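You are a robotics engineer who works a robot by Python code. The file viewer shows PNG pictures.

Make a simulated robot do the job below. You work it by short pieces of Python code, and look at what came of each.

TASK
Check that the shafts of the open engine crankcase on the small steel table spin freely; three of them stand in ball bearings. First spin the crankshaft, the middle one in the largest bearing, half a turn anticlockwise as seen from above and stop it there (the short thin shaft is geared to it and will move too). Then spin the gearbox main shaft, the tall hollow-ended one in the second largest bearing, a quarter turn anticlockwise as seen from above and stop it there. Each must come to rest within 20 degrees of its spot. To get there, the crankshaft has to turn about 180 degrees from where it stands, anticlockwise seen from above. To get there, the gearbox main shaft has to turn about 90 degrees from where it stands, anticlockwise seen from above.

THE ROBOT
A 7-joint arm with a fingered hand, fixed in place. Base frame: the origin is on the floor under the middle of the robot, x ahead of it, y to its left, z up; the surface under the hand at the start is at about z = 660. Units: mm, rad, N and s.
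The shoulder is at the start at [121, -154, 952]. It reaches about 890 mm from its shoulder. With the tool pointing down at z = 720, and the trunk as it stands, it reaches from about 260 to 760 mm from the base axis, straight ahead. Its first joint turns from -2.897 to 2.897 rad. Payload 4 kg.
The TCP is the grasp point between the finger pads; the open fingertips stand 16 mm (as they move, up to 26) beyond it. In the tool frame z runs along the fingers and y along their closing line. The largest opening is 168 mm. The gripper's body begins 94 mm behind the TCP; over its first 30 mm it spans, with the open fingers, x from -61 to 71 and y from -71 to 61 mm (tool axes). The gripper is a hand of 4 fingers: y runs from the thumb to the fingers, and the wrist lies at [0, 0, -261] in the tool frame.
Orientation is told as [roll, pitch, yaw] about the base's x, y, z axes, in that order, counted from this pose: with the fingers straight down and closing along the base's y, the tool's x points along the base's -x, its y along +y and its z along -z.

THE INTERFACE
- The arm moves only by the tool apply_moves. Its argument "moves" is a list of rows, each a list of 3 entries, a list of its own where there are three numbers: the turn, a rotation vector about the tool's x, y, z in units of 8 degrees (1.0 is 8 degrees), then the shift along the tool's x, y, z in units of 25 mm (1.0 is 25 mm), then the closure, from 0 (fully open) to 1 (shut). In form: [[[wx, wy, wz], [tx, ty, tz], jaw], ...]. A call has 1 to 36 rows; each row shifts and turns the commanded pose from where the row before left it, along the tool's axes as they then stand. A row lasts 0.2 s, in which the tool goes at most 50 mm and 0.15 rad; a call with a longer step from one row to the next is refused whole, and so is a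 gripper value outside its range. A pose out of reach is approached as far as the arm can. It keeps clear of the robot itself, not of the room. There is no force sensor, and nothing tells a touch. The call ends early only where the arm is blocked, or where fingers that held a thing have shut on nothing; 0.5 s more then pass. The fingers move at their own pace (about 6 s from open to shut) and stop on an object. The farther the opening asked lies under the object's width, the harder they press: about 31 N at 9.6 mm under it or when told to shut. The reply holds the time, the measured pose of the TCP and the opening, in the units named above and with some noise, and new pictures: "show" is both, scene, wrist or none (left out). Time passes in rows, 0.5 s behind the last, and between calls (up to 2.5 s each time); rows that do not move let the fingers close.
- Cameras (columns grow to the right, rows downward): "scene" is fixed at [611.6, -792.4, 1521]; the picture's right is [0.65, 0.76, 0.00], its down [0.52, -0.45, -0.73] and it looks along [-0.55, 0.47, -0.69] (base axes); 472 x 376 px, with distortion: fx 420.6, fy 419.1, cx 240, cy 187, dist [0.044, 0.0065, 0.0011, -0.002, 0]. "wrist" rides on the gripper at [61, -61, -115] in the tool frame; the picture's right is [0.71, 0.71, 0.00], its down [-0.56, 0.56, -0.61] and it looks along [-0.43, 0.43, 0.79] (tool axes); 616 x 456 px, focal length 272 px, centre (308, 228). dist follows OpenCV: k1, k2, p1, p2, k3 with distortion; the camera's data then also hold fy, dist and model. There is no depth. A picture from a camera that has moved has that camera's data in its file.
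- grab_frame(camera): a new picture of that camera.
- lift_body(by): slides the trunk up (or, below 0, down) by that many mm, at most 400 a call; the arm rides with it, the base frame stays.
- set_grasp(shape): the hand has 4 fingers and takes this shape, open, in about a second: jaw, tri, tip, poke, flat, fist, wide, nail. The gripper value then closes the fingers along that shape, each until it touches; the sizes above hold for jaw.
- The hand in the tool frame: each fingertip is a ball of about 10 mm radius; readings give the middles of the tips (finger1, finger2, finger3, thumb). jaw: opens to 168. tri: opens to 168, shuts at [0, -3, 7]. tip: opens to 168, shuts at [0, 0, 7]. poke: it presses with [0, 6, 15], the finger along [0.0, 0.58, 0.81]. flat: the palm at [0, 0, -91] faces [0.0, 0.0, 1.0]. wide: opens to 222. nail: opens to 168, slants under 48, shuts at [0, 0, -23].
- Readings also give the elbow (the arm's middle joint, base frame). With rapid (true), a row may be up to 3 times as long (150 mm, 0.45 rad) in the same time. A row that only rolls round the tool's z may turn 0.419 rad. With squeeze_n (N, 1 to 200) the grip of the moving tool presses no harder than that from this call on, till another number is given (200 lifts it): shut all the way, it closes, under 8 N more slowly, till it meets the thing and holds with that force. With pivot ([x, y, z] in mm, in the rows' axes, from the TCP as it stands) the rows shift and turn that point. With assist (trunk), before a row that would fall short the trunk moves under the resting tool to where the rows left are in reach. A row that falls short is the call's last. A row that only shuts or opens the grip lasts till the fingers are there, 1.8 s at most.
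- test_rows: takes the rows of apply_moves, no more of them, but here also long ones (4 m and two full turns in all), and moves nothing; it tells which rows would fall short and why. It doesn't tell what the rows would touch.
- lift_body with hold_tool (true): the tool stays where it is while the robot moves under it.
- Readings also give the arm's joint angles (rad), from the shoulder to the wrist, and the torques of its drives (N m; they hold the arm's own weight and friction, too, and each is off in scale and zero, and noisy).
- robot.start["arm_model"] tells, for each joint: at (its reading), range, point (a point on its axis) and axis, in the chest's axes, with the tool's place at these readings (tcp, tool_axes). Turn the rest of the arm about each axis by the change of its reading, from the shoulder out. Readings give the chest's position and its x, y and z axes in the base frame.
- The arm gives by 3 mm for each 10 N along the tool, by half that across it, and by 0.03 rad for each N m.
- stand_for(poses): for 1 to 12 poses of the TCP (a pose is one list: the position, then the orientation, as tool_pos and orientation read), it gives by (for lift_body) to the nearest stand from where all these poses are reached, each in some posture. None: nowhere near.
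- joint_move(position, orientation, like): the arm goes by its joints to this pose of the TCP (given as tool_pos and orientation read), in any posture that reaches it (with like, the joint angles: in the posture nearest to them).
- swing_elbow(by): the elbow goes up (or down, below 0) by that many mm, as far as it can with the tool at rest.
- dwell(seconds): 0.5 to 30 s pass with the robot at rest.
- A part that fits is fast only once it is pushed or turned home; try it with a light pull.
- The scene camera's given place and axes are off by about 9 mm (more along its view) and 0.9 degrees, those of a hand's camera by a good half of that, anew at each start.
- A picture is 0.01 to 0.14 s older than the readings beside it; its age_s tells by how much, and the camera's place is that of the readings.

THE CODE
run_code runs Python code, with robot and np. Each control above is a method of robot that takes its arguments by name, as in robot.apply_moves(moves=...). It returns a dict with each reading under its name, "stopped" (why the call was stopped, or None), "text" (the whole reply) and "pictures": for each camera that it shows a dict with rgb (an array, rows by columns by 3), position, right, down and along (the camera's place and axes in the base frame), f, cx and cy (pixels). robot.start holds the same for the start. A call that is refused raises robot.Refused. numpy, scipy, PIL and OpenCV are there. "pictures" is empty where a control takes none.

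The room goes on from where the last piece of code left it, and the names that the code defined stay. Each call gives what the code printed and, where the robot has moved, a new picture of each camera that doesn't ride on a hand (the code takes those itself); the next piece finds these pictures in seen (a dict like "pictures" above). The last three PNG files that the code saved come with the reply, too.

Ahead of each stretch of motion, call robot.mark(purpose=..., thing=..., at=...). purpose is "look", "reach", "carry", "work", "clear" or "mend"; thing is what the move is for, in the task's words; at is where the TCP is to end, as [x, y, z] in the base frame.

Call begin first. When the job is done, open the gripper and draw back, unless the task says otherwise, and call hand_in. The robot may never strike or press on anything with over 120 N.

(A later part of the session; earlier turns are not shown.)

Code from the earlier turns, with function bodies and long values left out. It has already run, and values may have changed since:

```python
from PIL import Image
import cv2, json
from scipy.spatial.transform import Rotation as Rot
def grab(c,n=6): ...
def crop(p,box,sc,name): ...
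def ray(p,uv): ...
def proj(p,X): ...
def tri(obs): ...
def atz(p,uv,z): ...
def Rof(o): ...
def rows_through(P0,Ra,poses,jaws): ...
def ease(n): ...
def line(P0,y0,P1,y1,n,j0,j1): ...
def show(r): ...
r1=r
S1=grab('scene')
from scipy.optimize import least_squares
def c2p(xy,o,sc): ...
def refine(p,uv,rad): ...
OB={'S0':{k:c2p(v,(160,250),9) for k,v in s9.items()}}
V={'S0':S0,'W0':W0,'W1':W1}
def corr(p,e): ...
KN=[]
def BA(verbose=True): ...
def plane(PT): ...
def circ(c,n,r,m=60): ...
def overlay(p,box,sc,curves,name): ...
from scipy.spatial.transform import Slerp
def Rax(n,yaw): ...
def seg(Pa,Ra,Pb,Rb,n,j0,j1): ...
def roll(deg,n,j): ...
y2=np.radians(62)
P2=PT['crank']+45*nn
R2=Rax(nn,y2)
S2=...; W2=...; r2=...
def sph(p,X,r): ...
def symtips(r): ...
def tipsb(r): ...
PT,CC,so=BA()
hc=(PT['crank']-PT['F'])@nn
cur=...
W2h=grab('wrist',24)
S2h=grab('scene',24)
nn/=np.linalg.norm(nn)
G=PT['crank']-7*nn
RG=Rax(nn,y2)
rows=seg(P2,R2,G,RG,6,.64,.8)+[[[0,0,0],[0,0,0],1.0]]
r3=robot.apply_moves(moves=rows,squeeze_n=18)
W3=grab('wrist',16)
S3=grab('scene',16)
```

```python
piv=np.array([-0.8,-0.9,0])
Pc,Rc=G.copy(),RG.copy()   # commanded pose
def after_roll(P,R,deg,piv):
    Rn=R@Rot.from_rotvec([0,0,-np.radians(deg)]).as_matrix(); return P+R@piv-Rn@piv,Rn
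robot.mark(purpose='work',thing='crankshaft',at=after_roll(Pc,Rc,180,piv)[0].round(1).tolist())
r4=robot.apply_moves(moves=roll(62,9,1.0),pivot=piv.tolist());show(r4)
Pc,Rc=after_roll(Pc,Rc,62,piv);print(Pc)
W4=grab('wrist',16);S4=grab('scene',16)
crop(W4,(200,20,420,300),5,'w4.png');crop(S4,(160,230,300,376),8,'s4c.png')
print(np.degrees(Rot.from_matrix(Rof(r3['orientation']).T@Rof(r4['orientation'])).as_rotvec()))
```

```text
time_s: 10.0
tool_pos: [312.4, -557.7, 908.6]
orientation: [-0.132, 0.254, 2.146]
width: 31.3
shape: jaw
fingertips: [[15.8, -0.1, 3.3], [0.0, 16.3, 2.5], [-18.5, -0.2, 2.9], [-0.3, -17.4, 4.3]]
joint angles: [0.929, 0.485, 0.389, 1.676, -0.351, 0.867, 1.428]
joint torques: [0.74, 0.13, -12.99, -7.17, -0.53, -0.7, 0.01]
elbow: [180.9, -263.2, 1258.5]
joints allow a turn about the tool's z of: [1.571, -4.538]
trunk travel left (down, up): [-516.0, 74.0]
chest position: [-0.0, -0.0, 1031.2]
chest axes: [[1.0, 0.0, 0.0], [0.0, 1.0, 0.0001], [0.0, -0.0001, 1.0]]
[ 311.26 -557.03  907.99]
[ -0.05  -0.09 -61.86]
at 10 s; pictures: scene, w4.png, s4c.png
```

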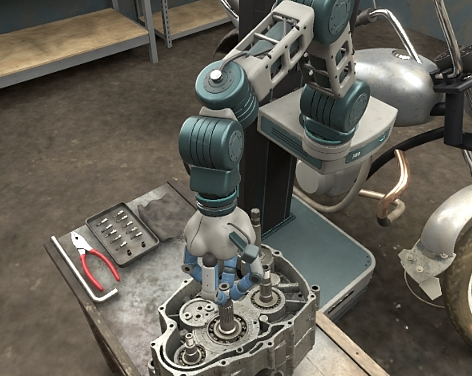

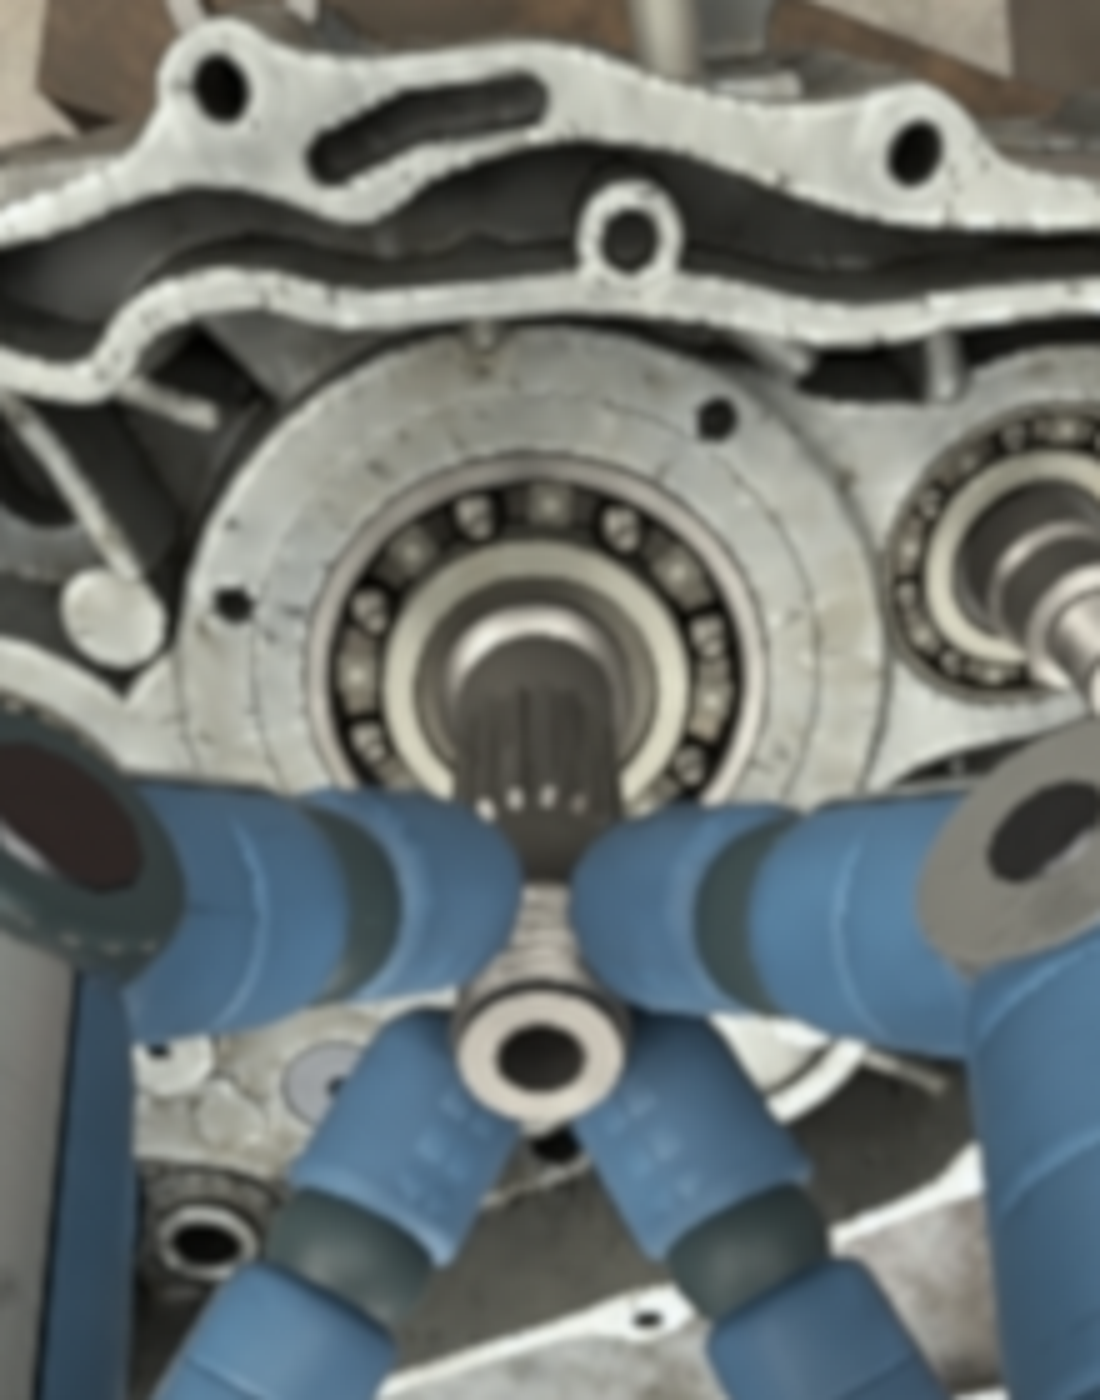

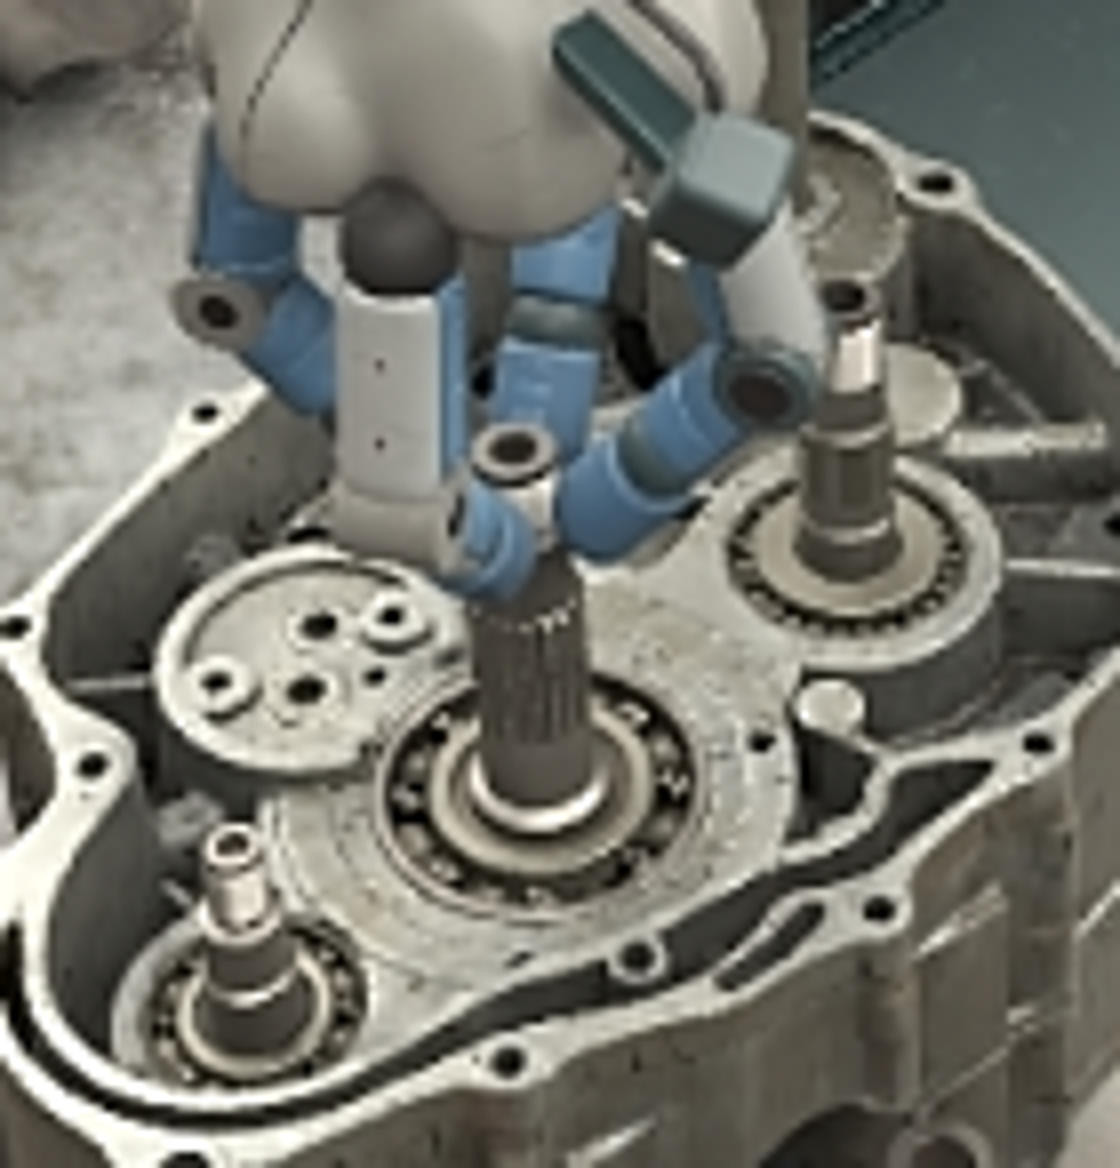

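```python
def locate(p,verbose=True):
    q=corr(p,so.x[6:12]);Xs=[];us=[]
    for k in('A','B','C','D','E','F','G','hex','r1','r2','r4','r5','r6','r7','r8','r10'):
        uv=proj(q,PT[k])[0]
        if not(10<uv[0]<606 and 10<uv[1]<446): continue
        c=p['rgb'][int(round(uv[1])),int(round(uv[0]))].astype(float)
        dep=(PT[k]-q['position'])@q['along'];rad=max(3,272*(6.0 if k=='r5' else 5)/dep)
        a=np.linspace(0,6.28,16);ring=np.median([p['rgb'][int(uv[1]+rad*np.sin(t)),int(uv[0]+rad*np.cos(t))].mean() for t in a])
        if c.mean()>.6*ring: continue
        u=refine(p,uv,rad)
        if np.linalg.norm(u-uv)<3: Xs.append(PT[k]);us.append(u)
    f=lambda e:np.r_[((proj(corr(q,e),np.array(Xs))-us)/.3).ravel(),e[:3]/.7,e[3:]/.002]
    s_=least_squares(f,np.zeros(6),loss='soft_l1',x_scale=[1,1,1,.003,.003,.003])
    if verbose: print(len(Xs),s_.cost,s_.x[:3],np.degrees(s_.x[3:]))
    return corr(q,s_.x)
ea=np.cross([0,1,0],nn);ea/=np.linalg.norm(ea);eb=np.cross(nn,ea)
def unwrap(p,top,prof,angs):
    a=np.radians(angs);D=np.outer(np.cos(a),ea)+np.outer(np.sin(a),eb)
    X=np.concatenate([top-nn*h+r*D for h,r in prof])
    uv=proj(p,X).reshape(len(prof),len(a),2).astype(np.float32)
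    return cv2.remap(p['rgb'].astype(np.float32),uv[...,0],uv[...,1],cv2.INTER_CUBIC)
def camaz(p,top):
    d=p['position']-top;return np.degrees(np.arctan2(d@eb,d@ea))
def norm(a):
    lo,hi=np.percentile(a,[1,97]);return np.clip((a-lo)/(hi-lo)*255,0,255).astype(np.uint8)
L2,L3,L4=locate(W2h),locate(W3),locate(W4)
out=[];out2=[]
for L in(L2,L3,L4):
    az=camaz(L,PT['crank']);print('az',az)
    angs=az+np.arange(-75,75,.125)
    u=unwrap(L,PT['crank'],[(h,11.5) for h in np.arange(30,90,.2)],angs);out.append(norm(u))
    g=u[75:175].mean((0,2));g=g-cv2.GaussianBlur(g[None],(0,0),80)[0];w=np.hanning(len(g))
    print([(N,round(abs(np.sum(g*w*np.exp(-1j*N*np.radians(angs))))/100,1)) for N in range(13,24)])
    print('phase18',np.degrees(-np.angle(np.sum(g*w*np.exp(-1j*18*np.radians(angs)))))/18)
    out2.append(norm(unwrap(L,PT['crank'],[(94,r) for r in np.arange(12,26,.06)],az+np.arange(-120,120,.2))))
Image.fromarray(np.vstack(out)).save('u1.png');Image.fromarray(np.vstack(out2)).save('u2.png')
d=np.clip(128+4*(S4['rgb'].astype(float)-S3['rgb']),0,255).astype(np.uint8)
crop({'rgb':d},(160,230,300,376),8,'d.png')
```

```text
13 1.5317487513912942 [-0.    0.35 -0.11] [-0.01  0.03 -0.09]
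11 4.892332763985567 [0.02 0.69 0.08] [0.02 0.05 0.04]
6 3.175178859546943 [-0.31  1.36 -0.  ] [-0.02 -0.01  0.03]
az -72.01219727739183
[(13, np.float64(9.4)), (14, np.float64(10.2)), (15, np.float64(9.9)), (16, np.float64(8.2)), (17, np.float64(5.2)), (18, np.float64(3.2)), (19, np.float64(5.1)), (20, np.float64(7.4)), (21, np.float64(8.4)), (22, np.float64(8.1)), (23, np.float64(6.8))]
phase18 -9.01123371628644
az -71.93317370865707
[(13, np.float64(8.7)), (14, np.float64(11.6)), (15, np.float64(13.3)), (16, np.float64(12.3)), (17, np.float64(8.9)), (18, np.float64(6.5)), (19, np.float64(8.6)), (20, np.float64(10.9)), (21, np.float64(10.9)), (22, np.float64(8.8)), (23, np.float64(5.6))]
phase18 -7.910008678395035
az -10.775341307867679
[(13, np.float64(8.3)), (14, np.float64(8.8)), (15, np.float64(9.6)), (16, np.float64(10.2)), (17, np.float64(10.1)), (18, np.float64(9.3)), (19, np.float64(8.4)), (20, np.float64(7.3)), (21, np.float64(5.8)), (22, np.float64(4.2)), (23, np.float64(2.8))]
phase18 9.13941027853156
at 10 s; pictures: u1.png, u2.png, d.png
```

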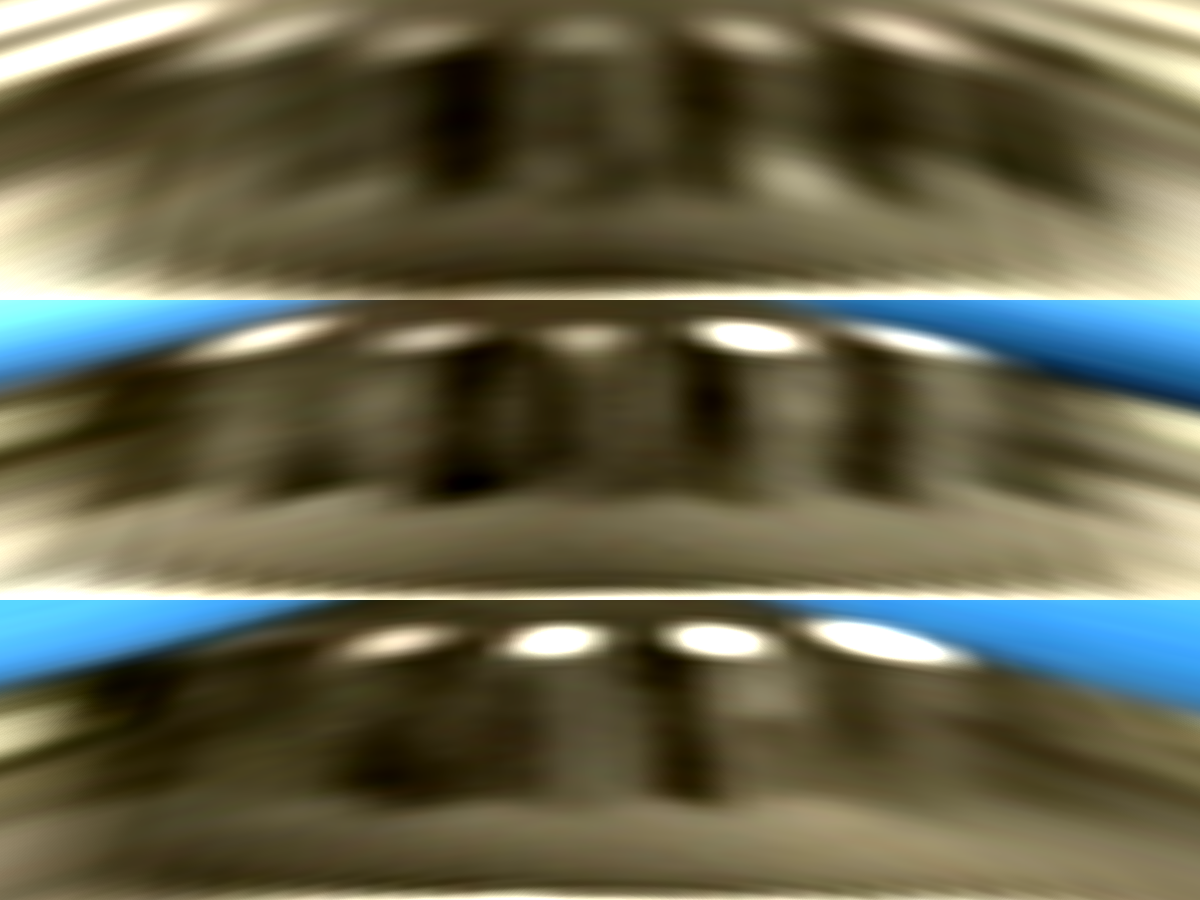

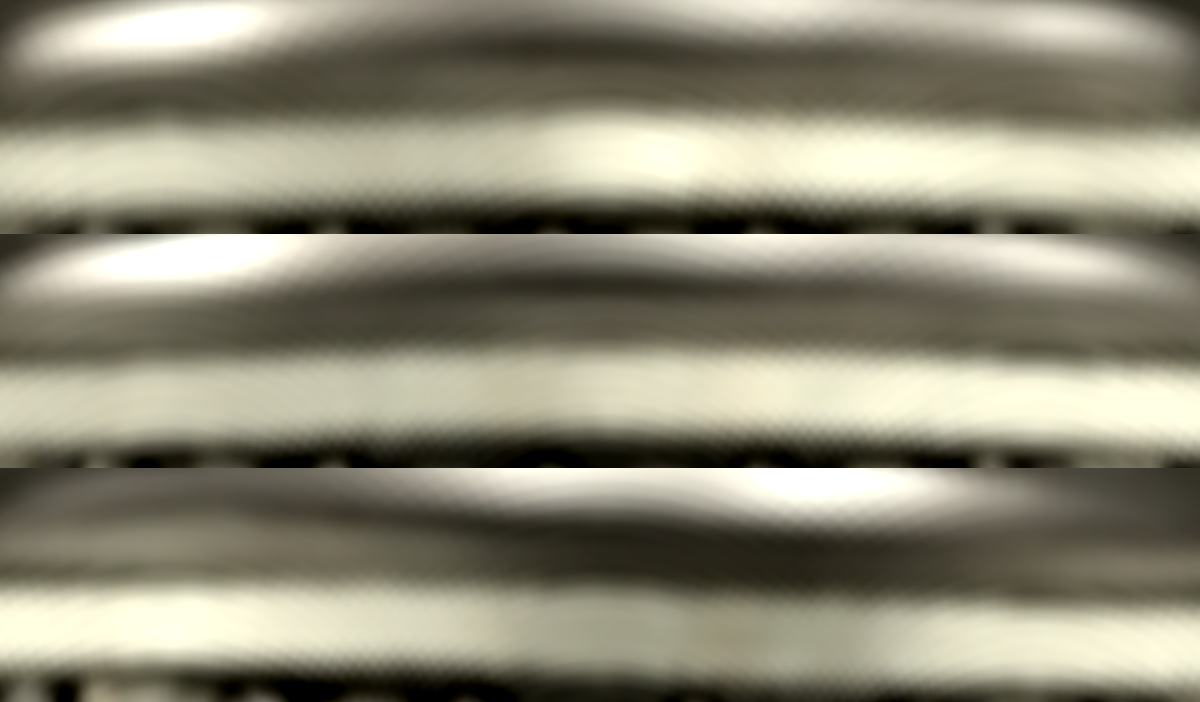

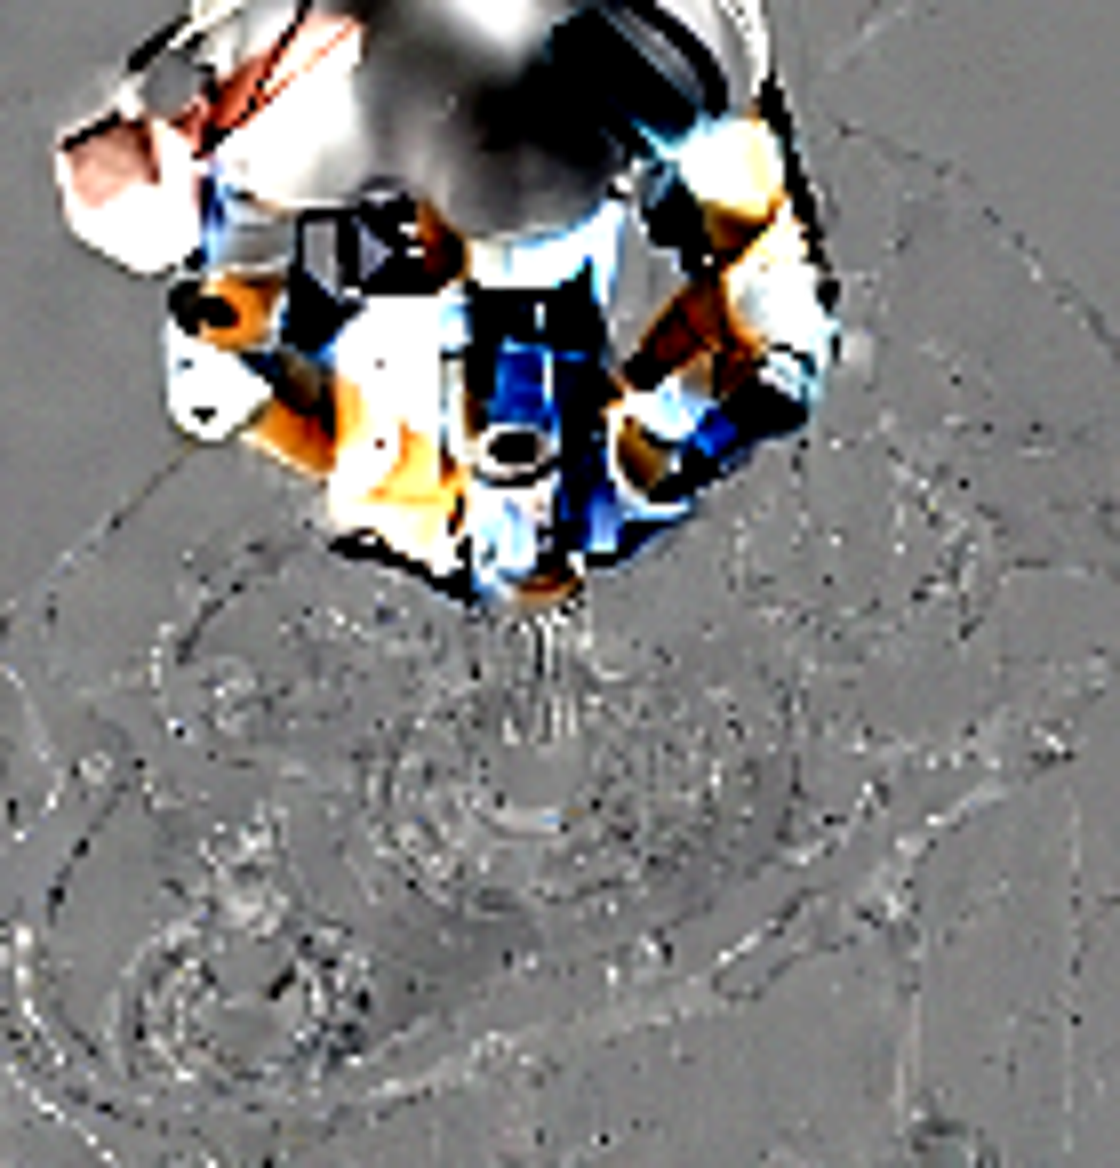

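```python
r5=robot.apply_moves(moves=roll(12,3,1.0),pivot=piv.tolist());show(r5)
Pc,Rc=after_roll(Pc,Rc,12,piv);print(Pc)
W5=grab('wrist',16);S5=grab('scene',16)
def strip(ps,box,sc,name,vert=True):
    ims=[np.array(Image.fromarray(p['rgb']).crop(box).resize(((box[2]-box[0])*sc,(box[3]-box[1])*sc),Image.BICUBIC)) for p in ps]
    Image.fromarray((np.vstack if vert else np.hstack)(ims)).save(name)
strip([W3,W4,W5],(270,150,346,190),12,'st.png')
L5=locate(W5);out=[]
for L in(L3,L4,L5):
    az=camaz(L,PT['crank']);print('az',az)
    out.append(norm(unwrap(L,PT['crank'],[(h,11.5) for h in np.arange(30,90,.2)],az+np.arange(-75,75,.125))))
Image.fromarray(np.vstack(out)).save('u1.png')
strip([S3,S4,S5],(210,295,245,340),12,'st2.png',False)
```

```text
time_s: 12.0
tool_pos: [312.5, -558.0, 908.5]
orientation: [-0.075, 0.276, 2.359]
width: 32.6
shape: jaw
fingertips: [[15.7, -0.4, 2.3], [-0.4, 15.1, 2.1], [-17.2, -0.6, 3.5], [-0.3, -17.4, 4.3]]
joint angles: [0.941, 0.468, 0.386, 1.681, -0.346, 0.866, 1.22]
joint torques: [0.76, 0.03, -14.87, -8.24, -0.62, -1.01, -0.02]
elbow: [178.4, -261.4, 1260.2]
joints allow a turn about the tool's z of: [1.745, -4.363]
trunk travel left (down, up): [-516.0, 74.0]
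chest position: [0.1, -0.3, 1031.1]
chest axes: [[1.0, 0.0, -0.0001], [0.0, 1.0, 0.0004], [0.0001, -0.0004, 1.0]]
[ 311.5  -557.06  908.06]
9 11.636224437907421 [-1.64  0.57 -0.72] [-0.02  0.07  0.14]
az -71.93317370865707
az -10.775341307867679
az 1.3902499376568056
at 12 s; pictures: scene, st.png, u1.png, st2.png
```

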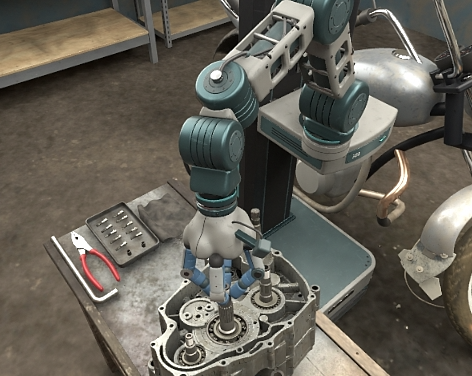

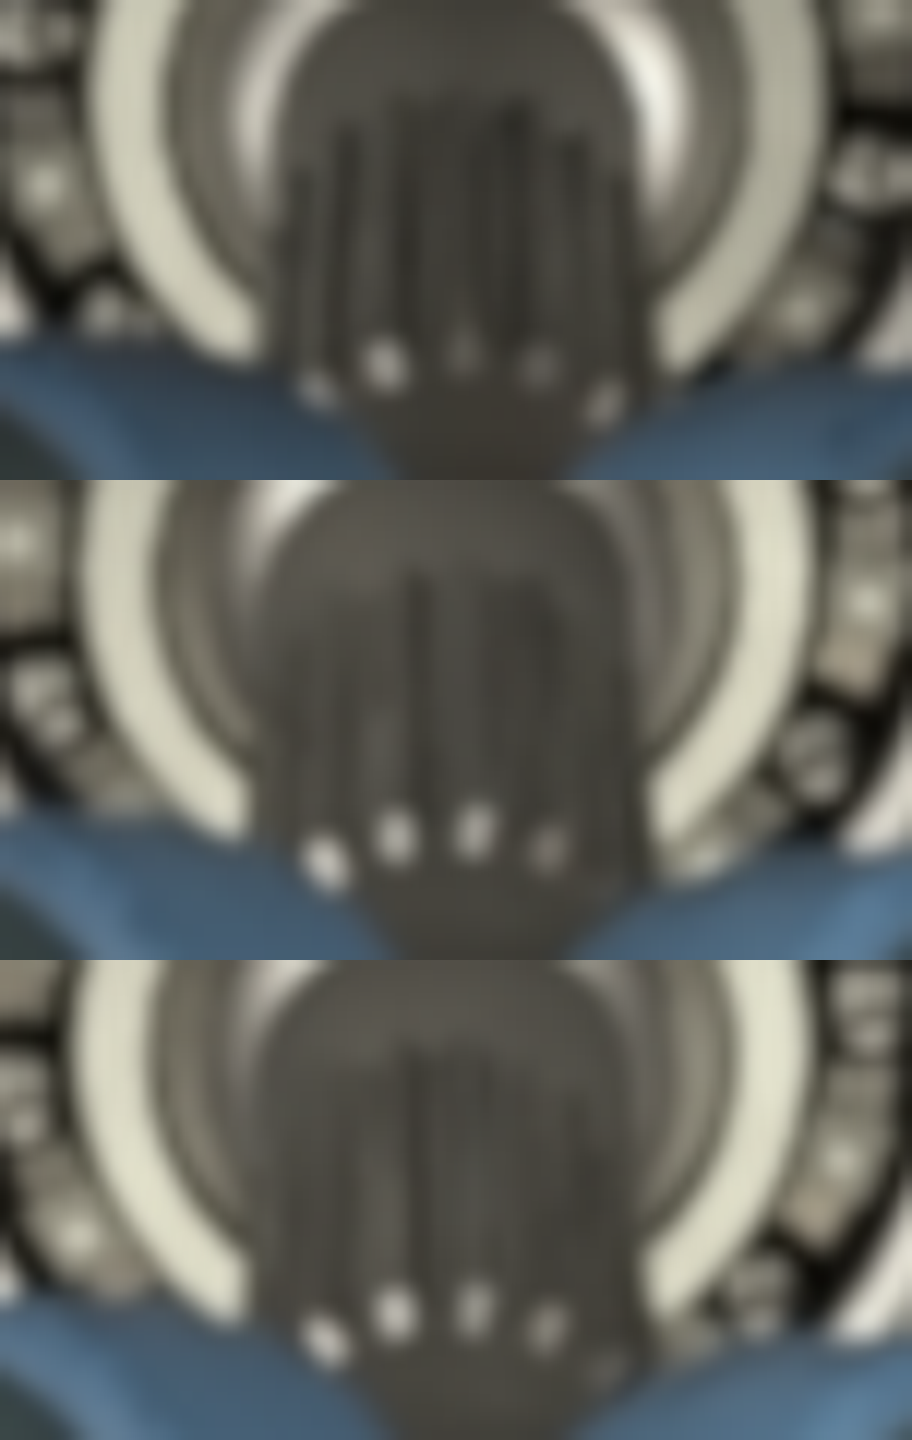

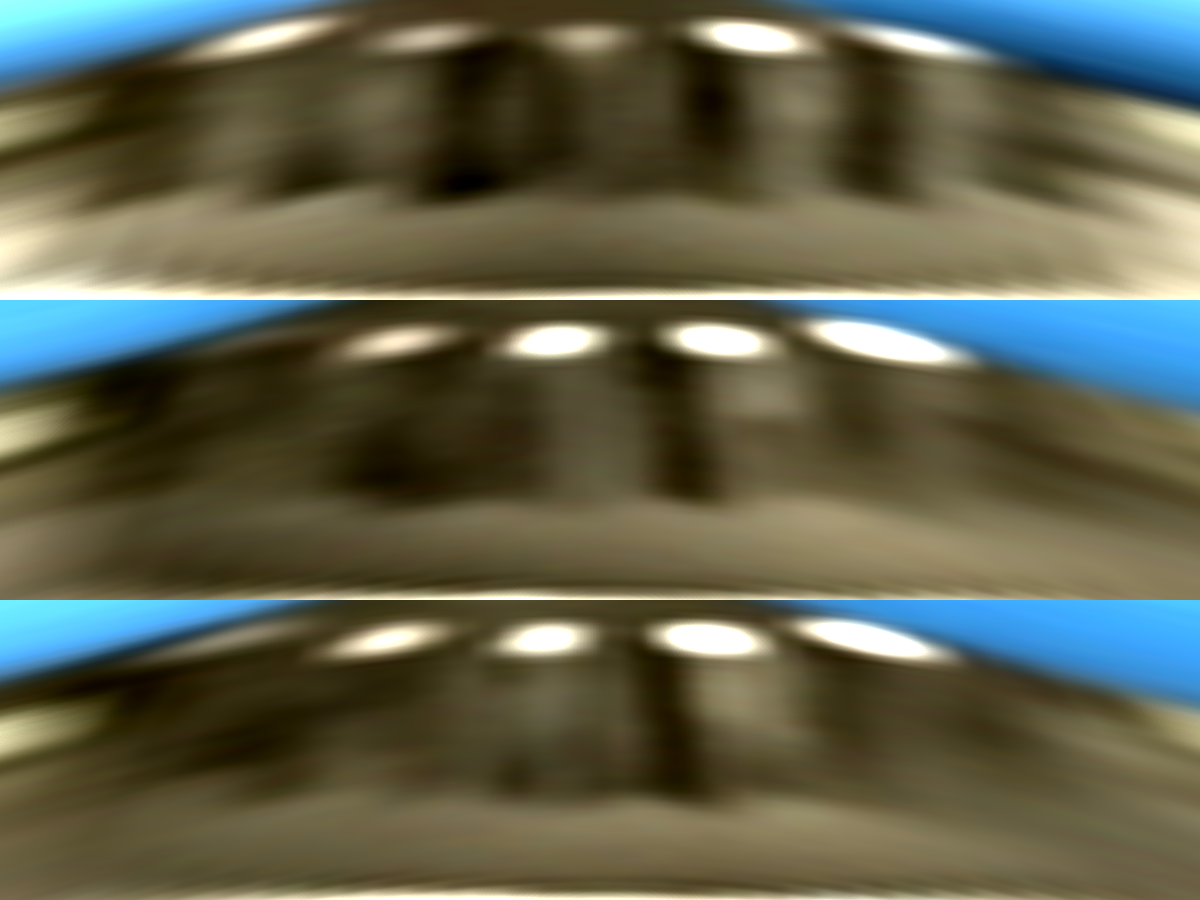

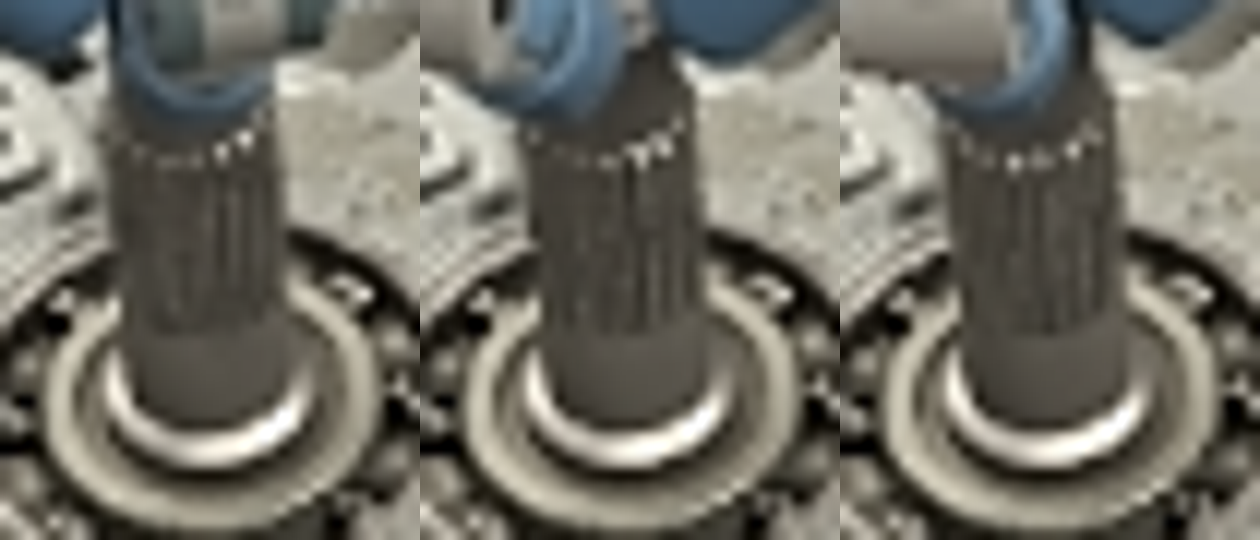

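```python
def turn_rows(P,R,deg,n,piv,dP,j=1.0):
    poses=[]
    for u in ease(n):
        Pn,Rn=after_roll(P,R,deg*u,piv);poses.append((Pn+np.array(dP)*min(1,2*u),Rn))
    return rows_through(P,R,poses,[j]*n),poses[-1]
rows,(Pn,Rn)=turn_rows(Pc,Rc,111,20,piv,(0.7,-0.6,0.27))
r6=robot.apply_moves(moves=rows);show(r6);Pc,Rc=Pn,Rn;print(Pc)
W6=grab('wrist',16);S6=grab('scene',16)
strip([W3,W5,W6],(270,150,346,190),12,'st.png')
L6=locate(W6);out=[]
for L in(L2,L5,L6):
    az=camaz(L,PT['crank']);print('az',az)
    out.append(norm(unwrap(L,PT['crank'],[(h,11.5) for h in np.arange(30,90,.2)],az+np.arange(-75,75,.125))))
Image.fromarray(np.vstack(out)).save('u1.png')
crop(W6,(0,0,616,456),2,'w6.png')
```

```text
time_s: 16.5
tool_pos: [312.6, -557.3, 908.9]
orientation: [0.284, -0.025, -1.978]
width: 32.1
shape: jaw
fingertips: [[15.7, -0.4, 2.3], [-0.4, 15.1, 2.1], [-17.2, -0.6, 3.5], [-0.3, -17.4, 4.3]]
joint angles: [1.072, 0.276, 0.361, 1.716, -0.325, 0.848, -0.677]
joint torques: [0.43, 0.05, -14.14, -8.28, -0.55, -1.04, 0.02]
elbow: [167.4, -267.4, 1263.2]
joints allow a turn about the tool's z of: [3.665, -2.443]
trunk travel left (down, up): [-516.0, 74.0]
chest position: [-0.0, -0.1, 1031.2]
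chest axes: [[1.0, 0.0, 0.0], [0.0, 1.0, 0.0002], [0.0, -0.0002, 1.0]]
[ 313.39 -556.07  908.4 ]
5 4.656719435438596 [-0.76  0.06 -0.92] [ 0.01 -0.04 -0.22]
az -72.01219727739183
az 1.3902499376568056
az 112.03824565972747
at 17 s; pictures: scene, st.png, u1.png, w6.png
```

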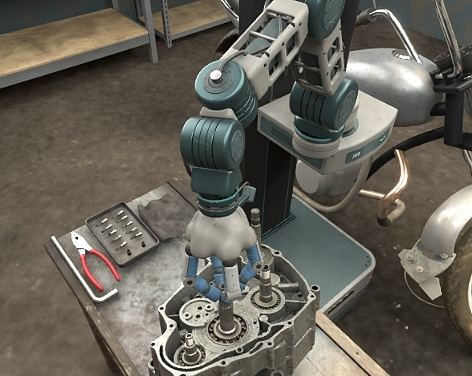

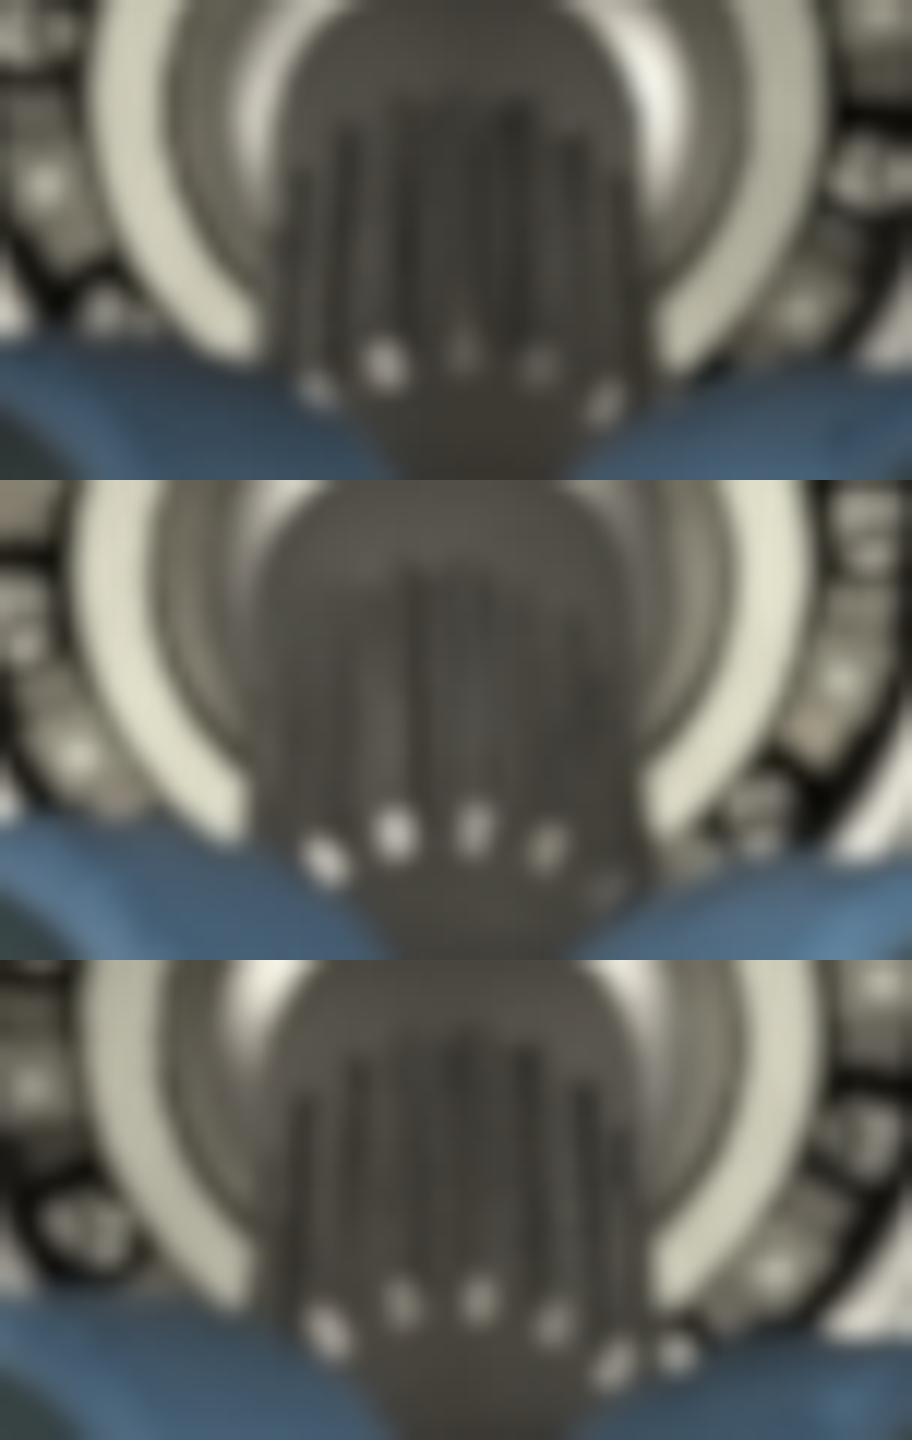

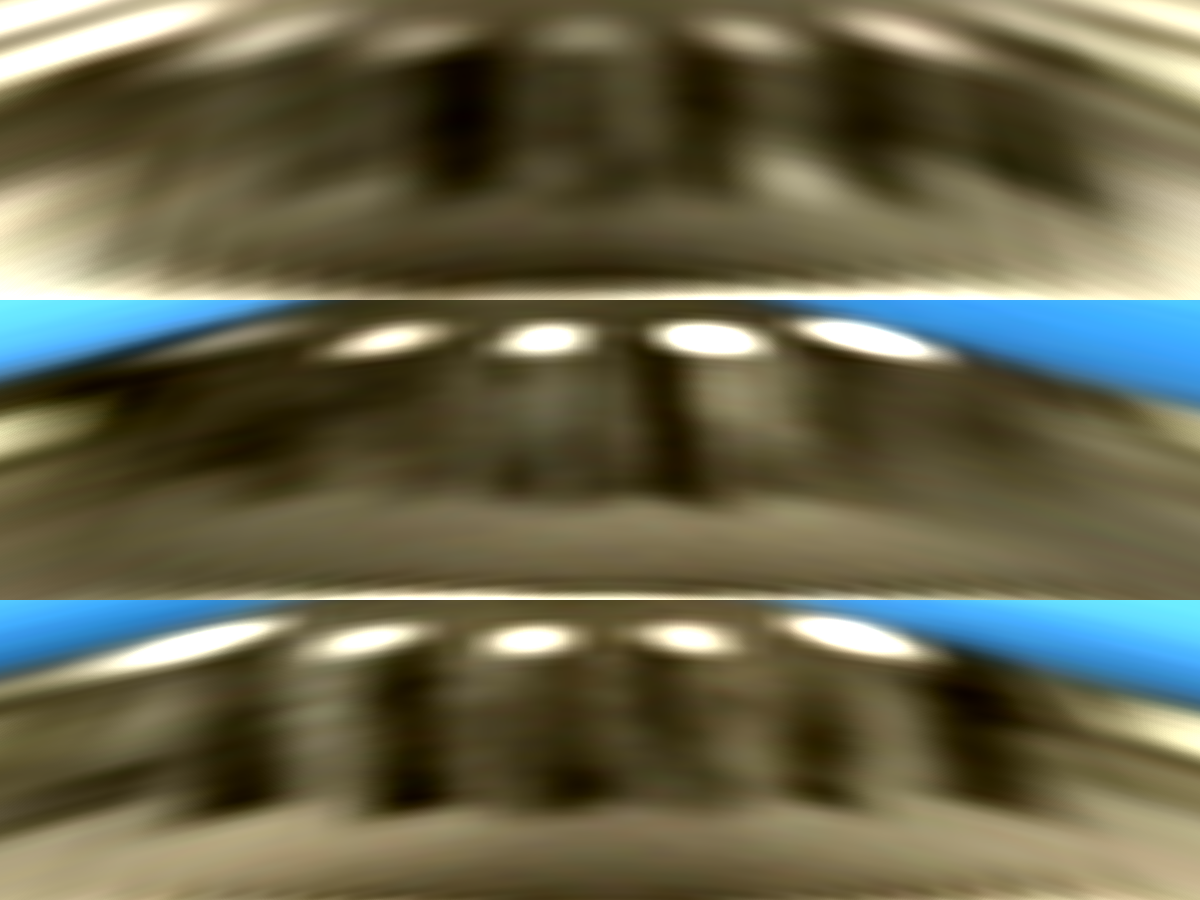

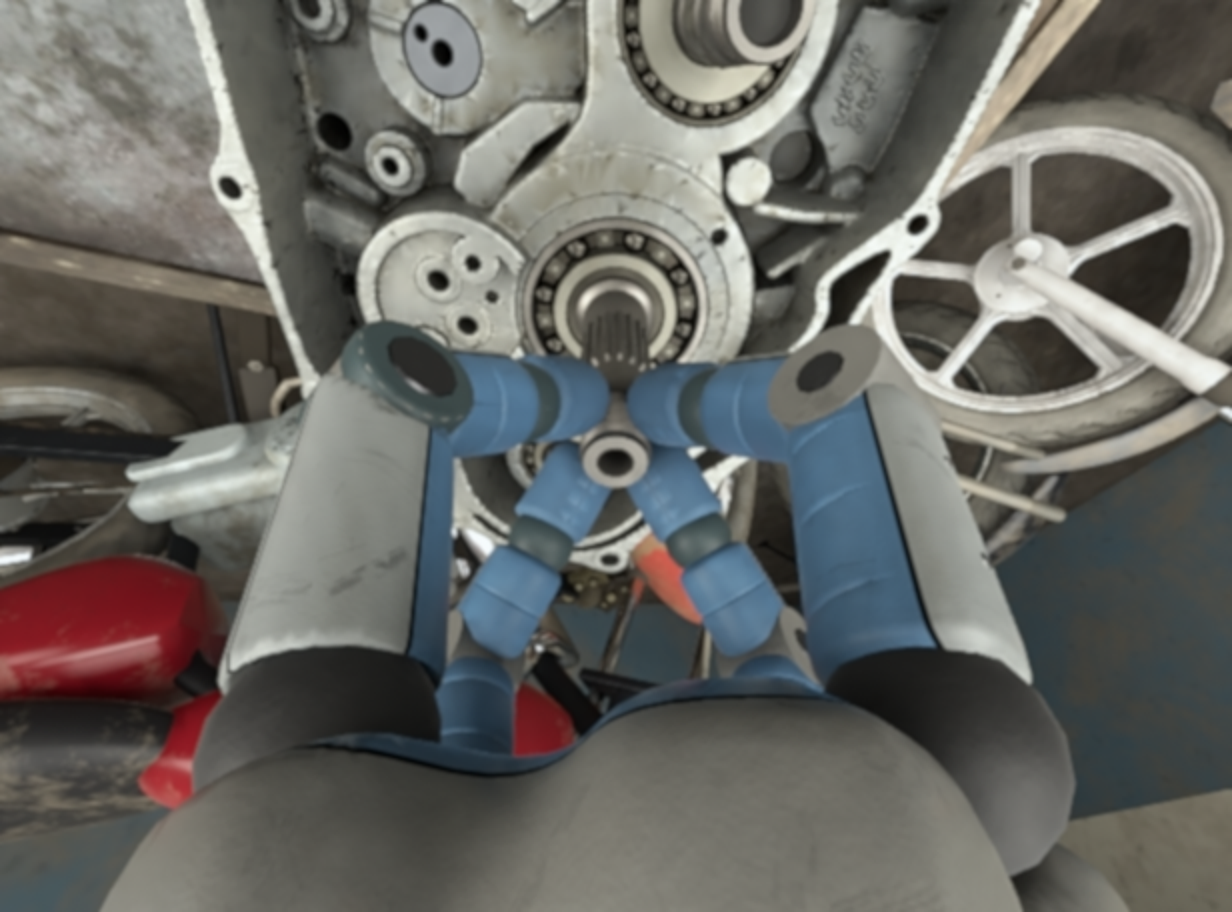

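```python
Pn=Pc+40*nn
robot.mark(purpose='clear',thing='crankshaft',at=Pn.round(1).tolist())
r7=robot.apply_moves(moves=[[[0,0,0],[0,0,0],.7]]+seg(Pc,Rc,Pn,Rc,4,.7,.7));show(r7);Pc=Pn;print(Pc)
W7=grab('wrist',16);S7=grab('scene',16)
L7=locate(W7);out=[]
for L in(L6,L7):
    az=camaz(L,PT['crank']);print('az',az)
    out.append(norm(unwrap(L,PT['crank'],[(h,11.5) for h in np.arange(30,90,.2)],az+np.arange(-75,75,.125))))
Image.fromarray(np.vstack(out)).save('u1.png')
strip([S2h,S6,S7],(210,295,245,340),12,'st2.png',False)
overlay(L7,(170,0,450,290),4,[circ(PT['main'],nn,8),circ(PT['crank'],nn,8.5)],'o1.png')
```

```text
time_s: 19.2
tool_pos: [304.0, -550.8, 947.4]
orientation: [0.284, -0.025, -1.978]
width: 50.8
shape: jaw
fingertips: [[34.4, 0.7, 7.0], [0.0, 33.8, 6.3], [-34.5, 0.2, 6.4], [0.7, -34.1, 6.2]]
joint angles: [1.089, 0.286, 0.286, 1.679, -0.382, 0.955, -0.632]
joint torques: [0.78, 0.29, -11.53, -6.2, -0.21, -0.38, 0.02]
elbow: [154.7, -257.0, 1271.9]
joints allow a turn about the tool's z of: [3.665, -2.443]
trunk travel left (down, up): [-516.0, 74.0]
chest position: [-0.0, -0.1, 1031.2]
chest axes: [[1.0, 0.0, 0.0], [0.0, 1.0, 0.0002], [0.0, -0.0002, 1.0]]
[ 303.51 -550.56  946.77]
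6 5.005162370860474 [-1.7   0.01 -0.38] [-0.01 -0.06 -0.08]
az 112.03824565972747
az 111.73677225069132
at 19 s; pictures: scene, u1.png, st2.png, o1.png
```

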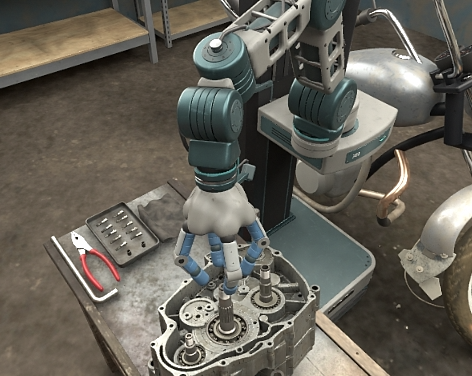

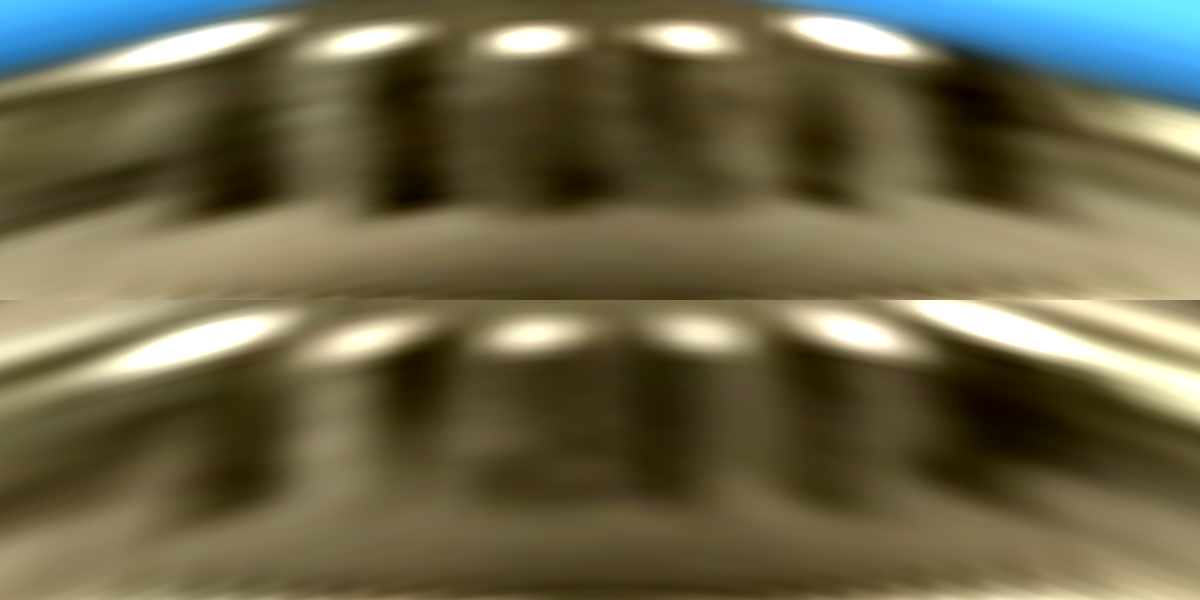

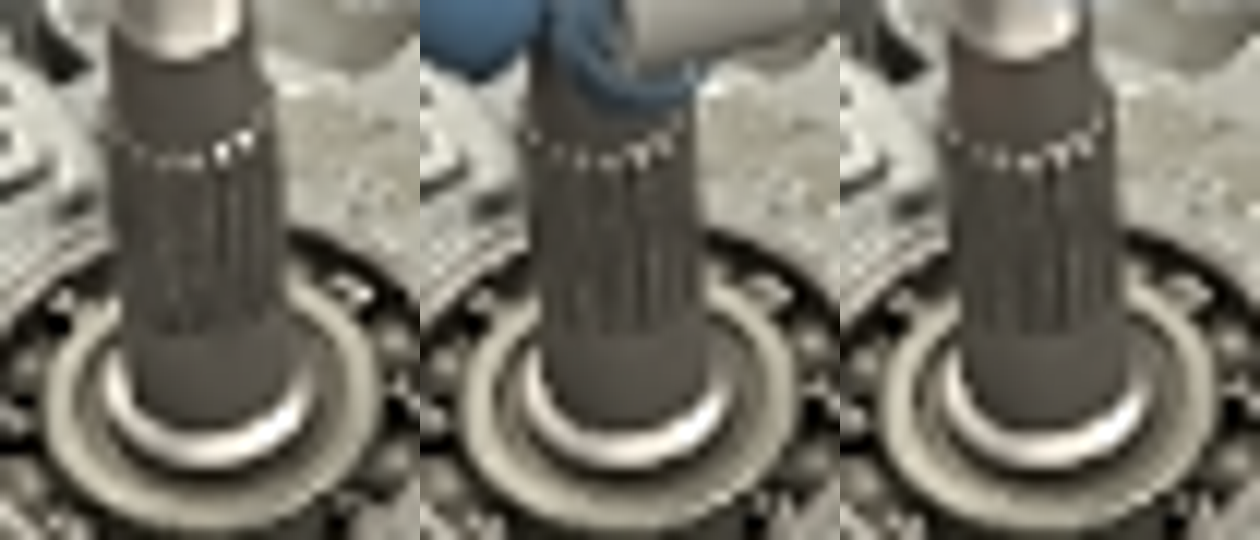

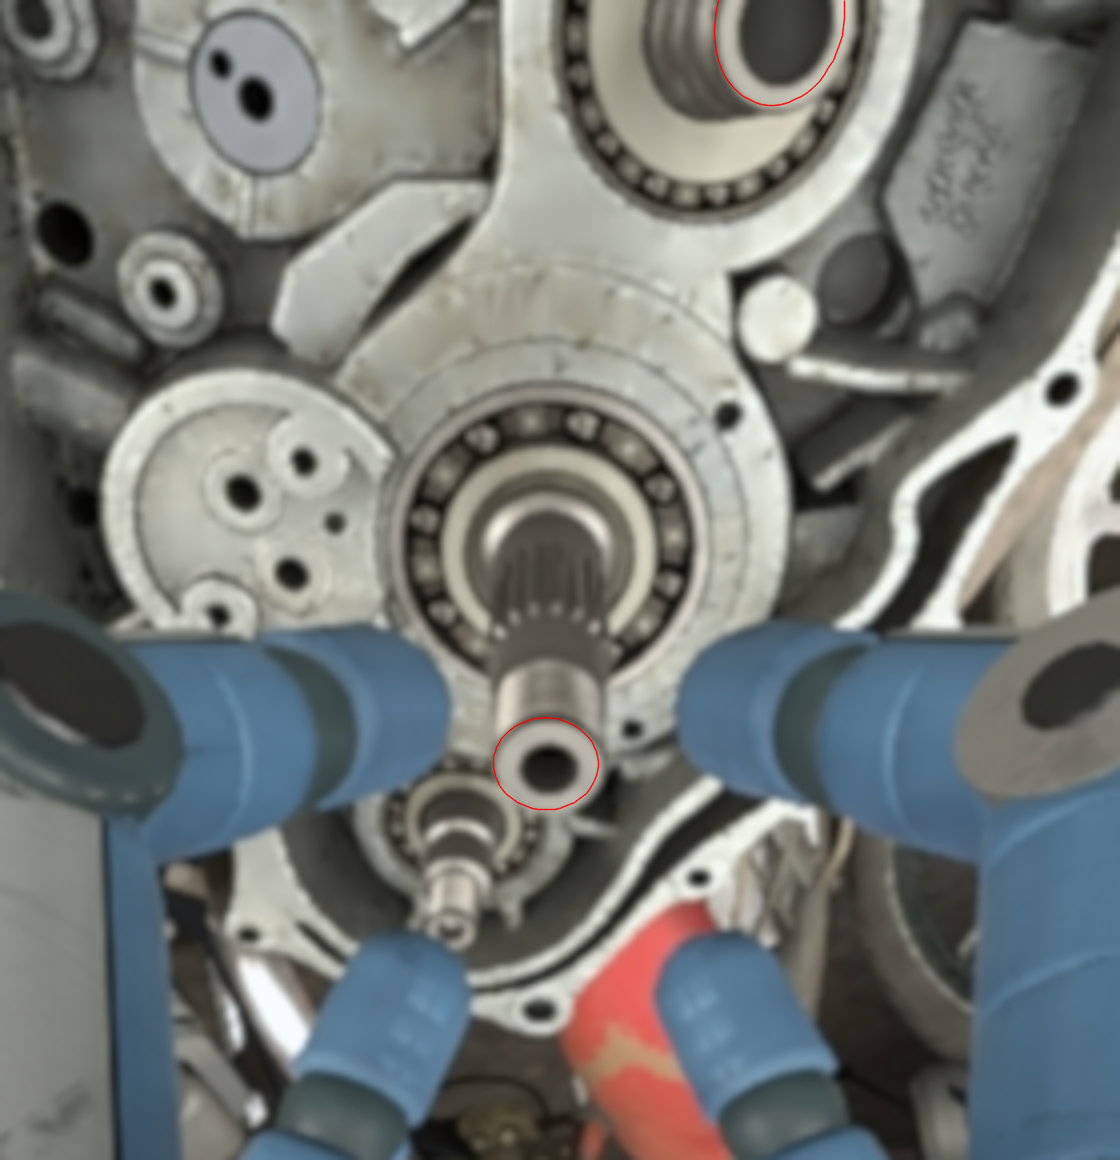

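```python
off=np.array([1.05,-0.9,0.4])
Gm=PT['main']+off-8*nn
Hm=Gm+38*nn;Rm=after_roll(Pc,Rc,-15,np.zeros(3))[1]
d=Hm-Pc;dv=(d@nn)*nn;dl=d-dv
sl=Slerp([0,1],Rot.from_matrix([Rc,Rm]))
n=8;t=np.arange(1,n+1)/n
poses=[(Pc+dl*u+dv*(lambda x:x*x*(3-2*x))(np.clip((tt-.5)*2,0,1)),sl(u).as_matrix()) for u,tt in zip(ease(n),t)]
rows=rows_through(Pc,Rc,poses,[.7]*n)
tt=robot.test_rows(moves=rows+seg(Hm,Rm,Gm,Rm,2,.8,.8)+roll(100,4,.8));print(tt['text'])
if 'every row is in reach' in tt:
    robot.mark(purpose='reach',thing='gearbox main shaft',at=Gm.round(1).tolist())
    r8=robot.apply_moves(moves=rows);show(r8);Pc,Rc=Hm,Rm;print(Pc)
    W8=grab('wrist',16);S8=grab('scene',16)
    L8=locate(W8)
    q=corr(W8,so.x[6:12]);Pm=np.array(r8['tool_pos']);zm=Rof(r8['orientation'])[:,2]
    overlay(q,(230,90,390,290),6,[circ(Pm+30*zm,nn,8)],'o1.png')
    crop(W8,(270,130,346,220),14,'w8c.png')
```

```text
every row is in reach
fingertips at the last pose, as now bent (base frame): [[284.0, -450.0, 858.0], [329.0, -435.0, 867.0], [341.0, -480.0, 878.0], [296.0, -495.0, 868.0]]
time_s: 21.2
tool_pos: [302.2, -457.4, 910.5]
orientation: [0.283, 0.043, -2.225]
width: 50.8
shape: jaw
fingertips: [[34.4, 0.7, 7.0], [0.0, 33.8, 6.3], [-34.5, 0.2, 6.4], [0.7, -34.1, 6.2]]
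joint angles: [1.011, 0.328, 0.024, 2.157, -0.286, 0.744, -0.459]
joint torques: [1.06, 0.18, -7.88, -6.33, -0.27, -0.22, -0.02]
elbow: [156.4, -179.1, 1294.3]
joints allow a turn about the tool's z of: [3.491, -2.793]
trunk travel left (down, up): [-516.0, 74.0]
chest position: [0.1, 0.1, 1031.4]
chest axes: [[1.0, 0.0, -0.0001], [0.0, 1.0, 0.0], [0.0001, 0.0, 1.0]]
[ 301.6  -458.21  909.52]
8 8.636865310778068 [-1.15 -0.55 -0.4 ] [-0.11 -0.02 -0.07]
at 21 s; pictures: scene, o1.png, w8c.png
```

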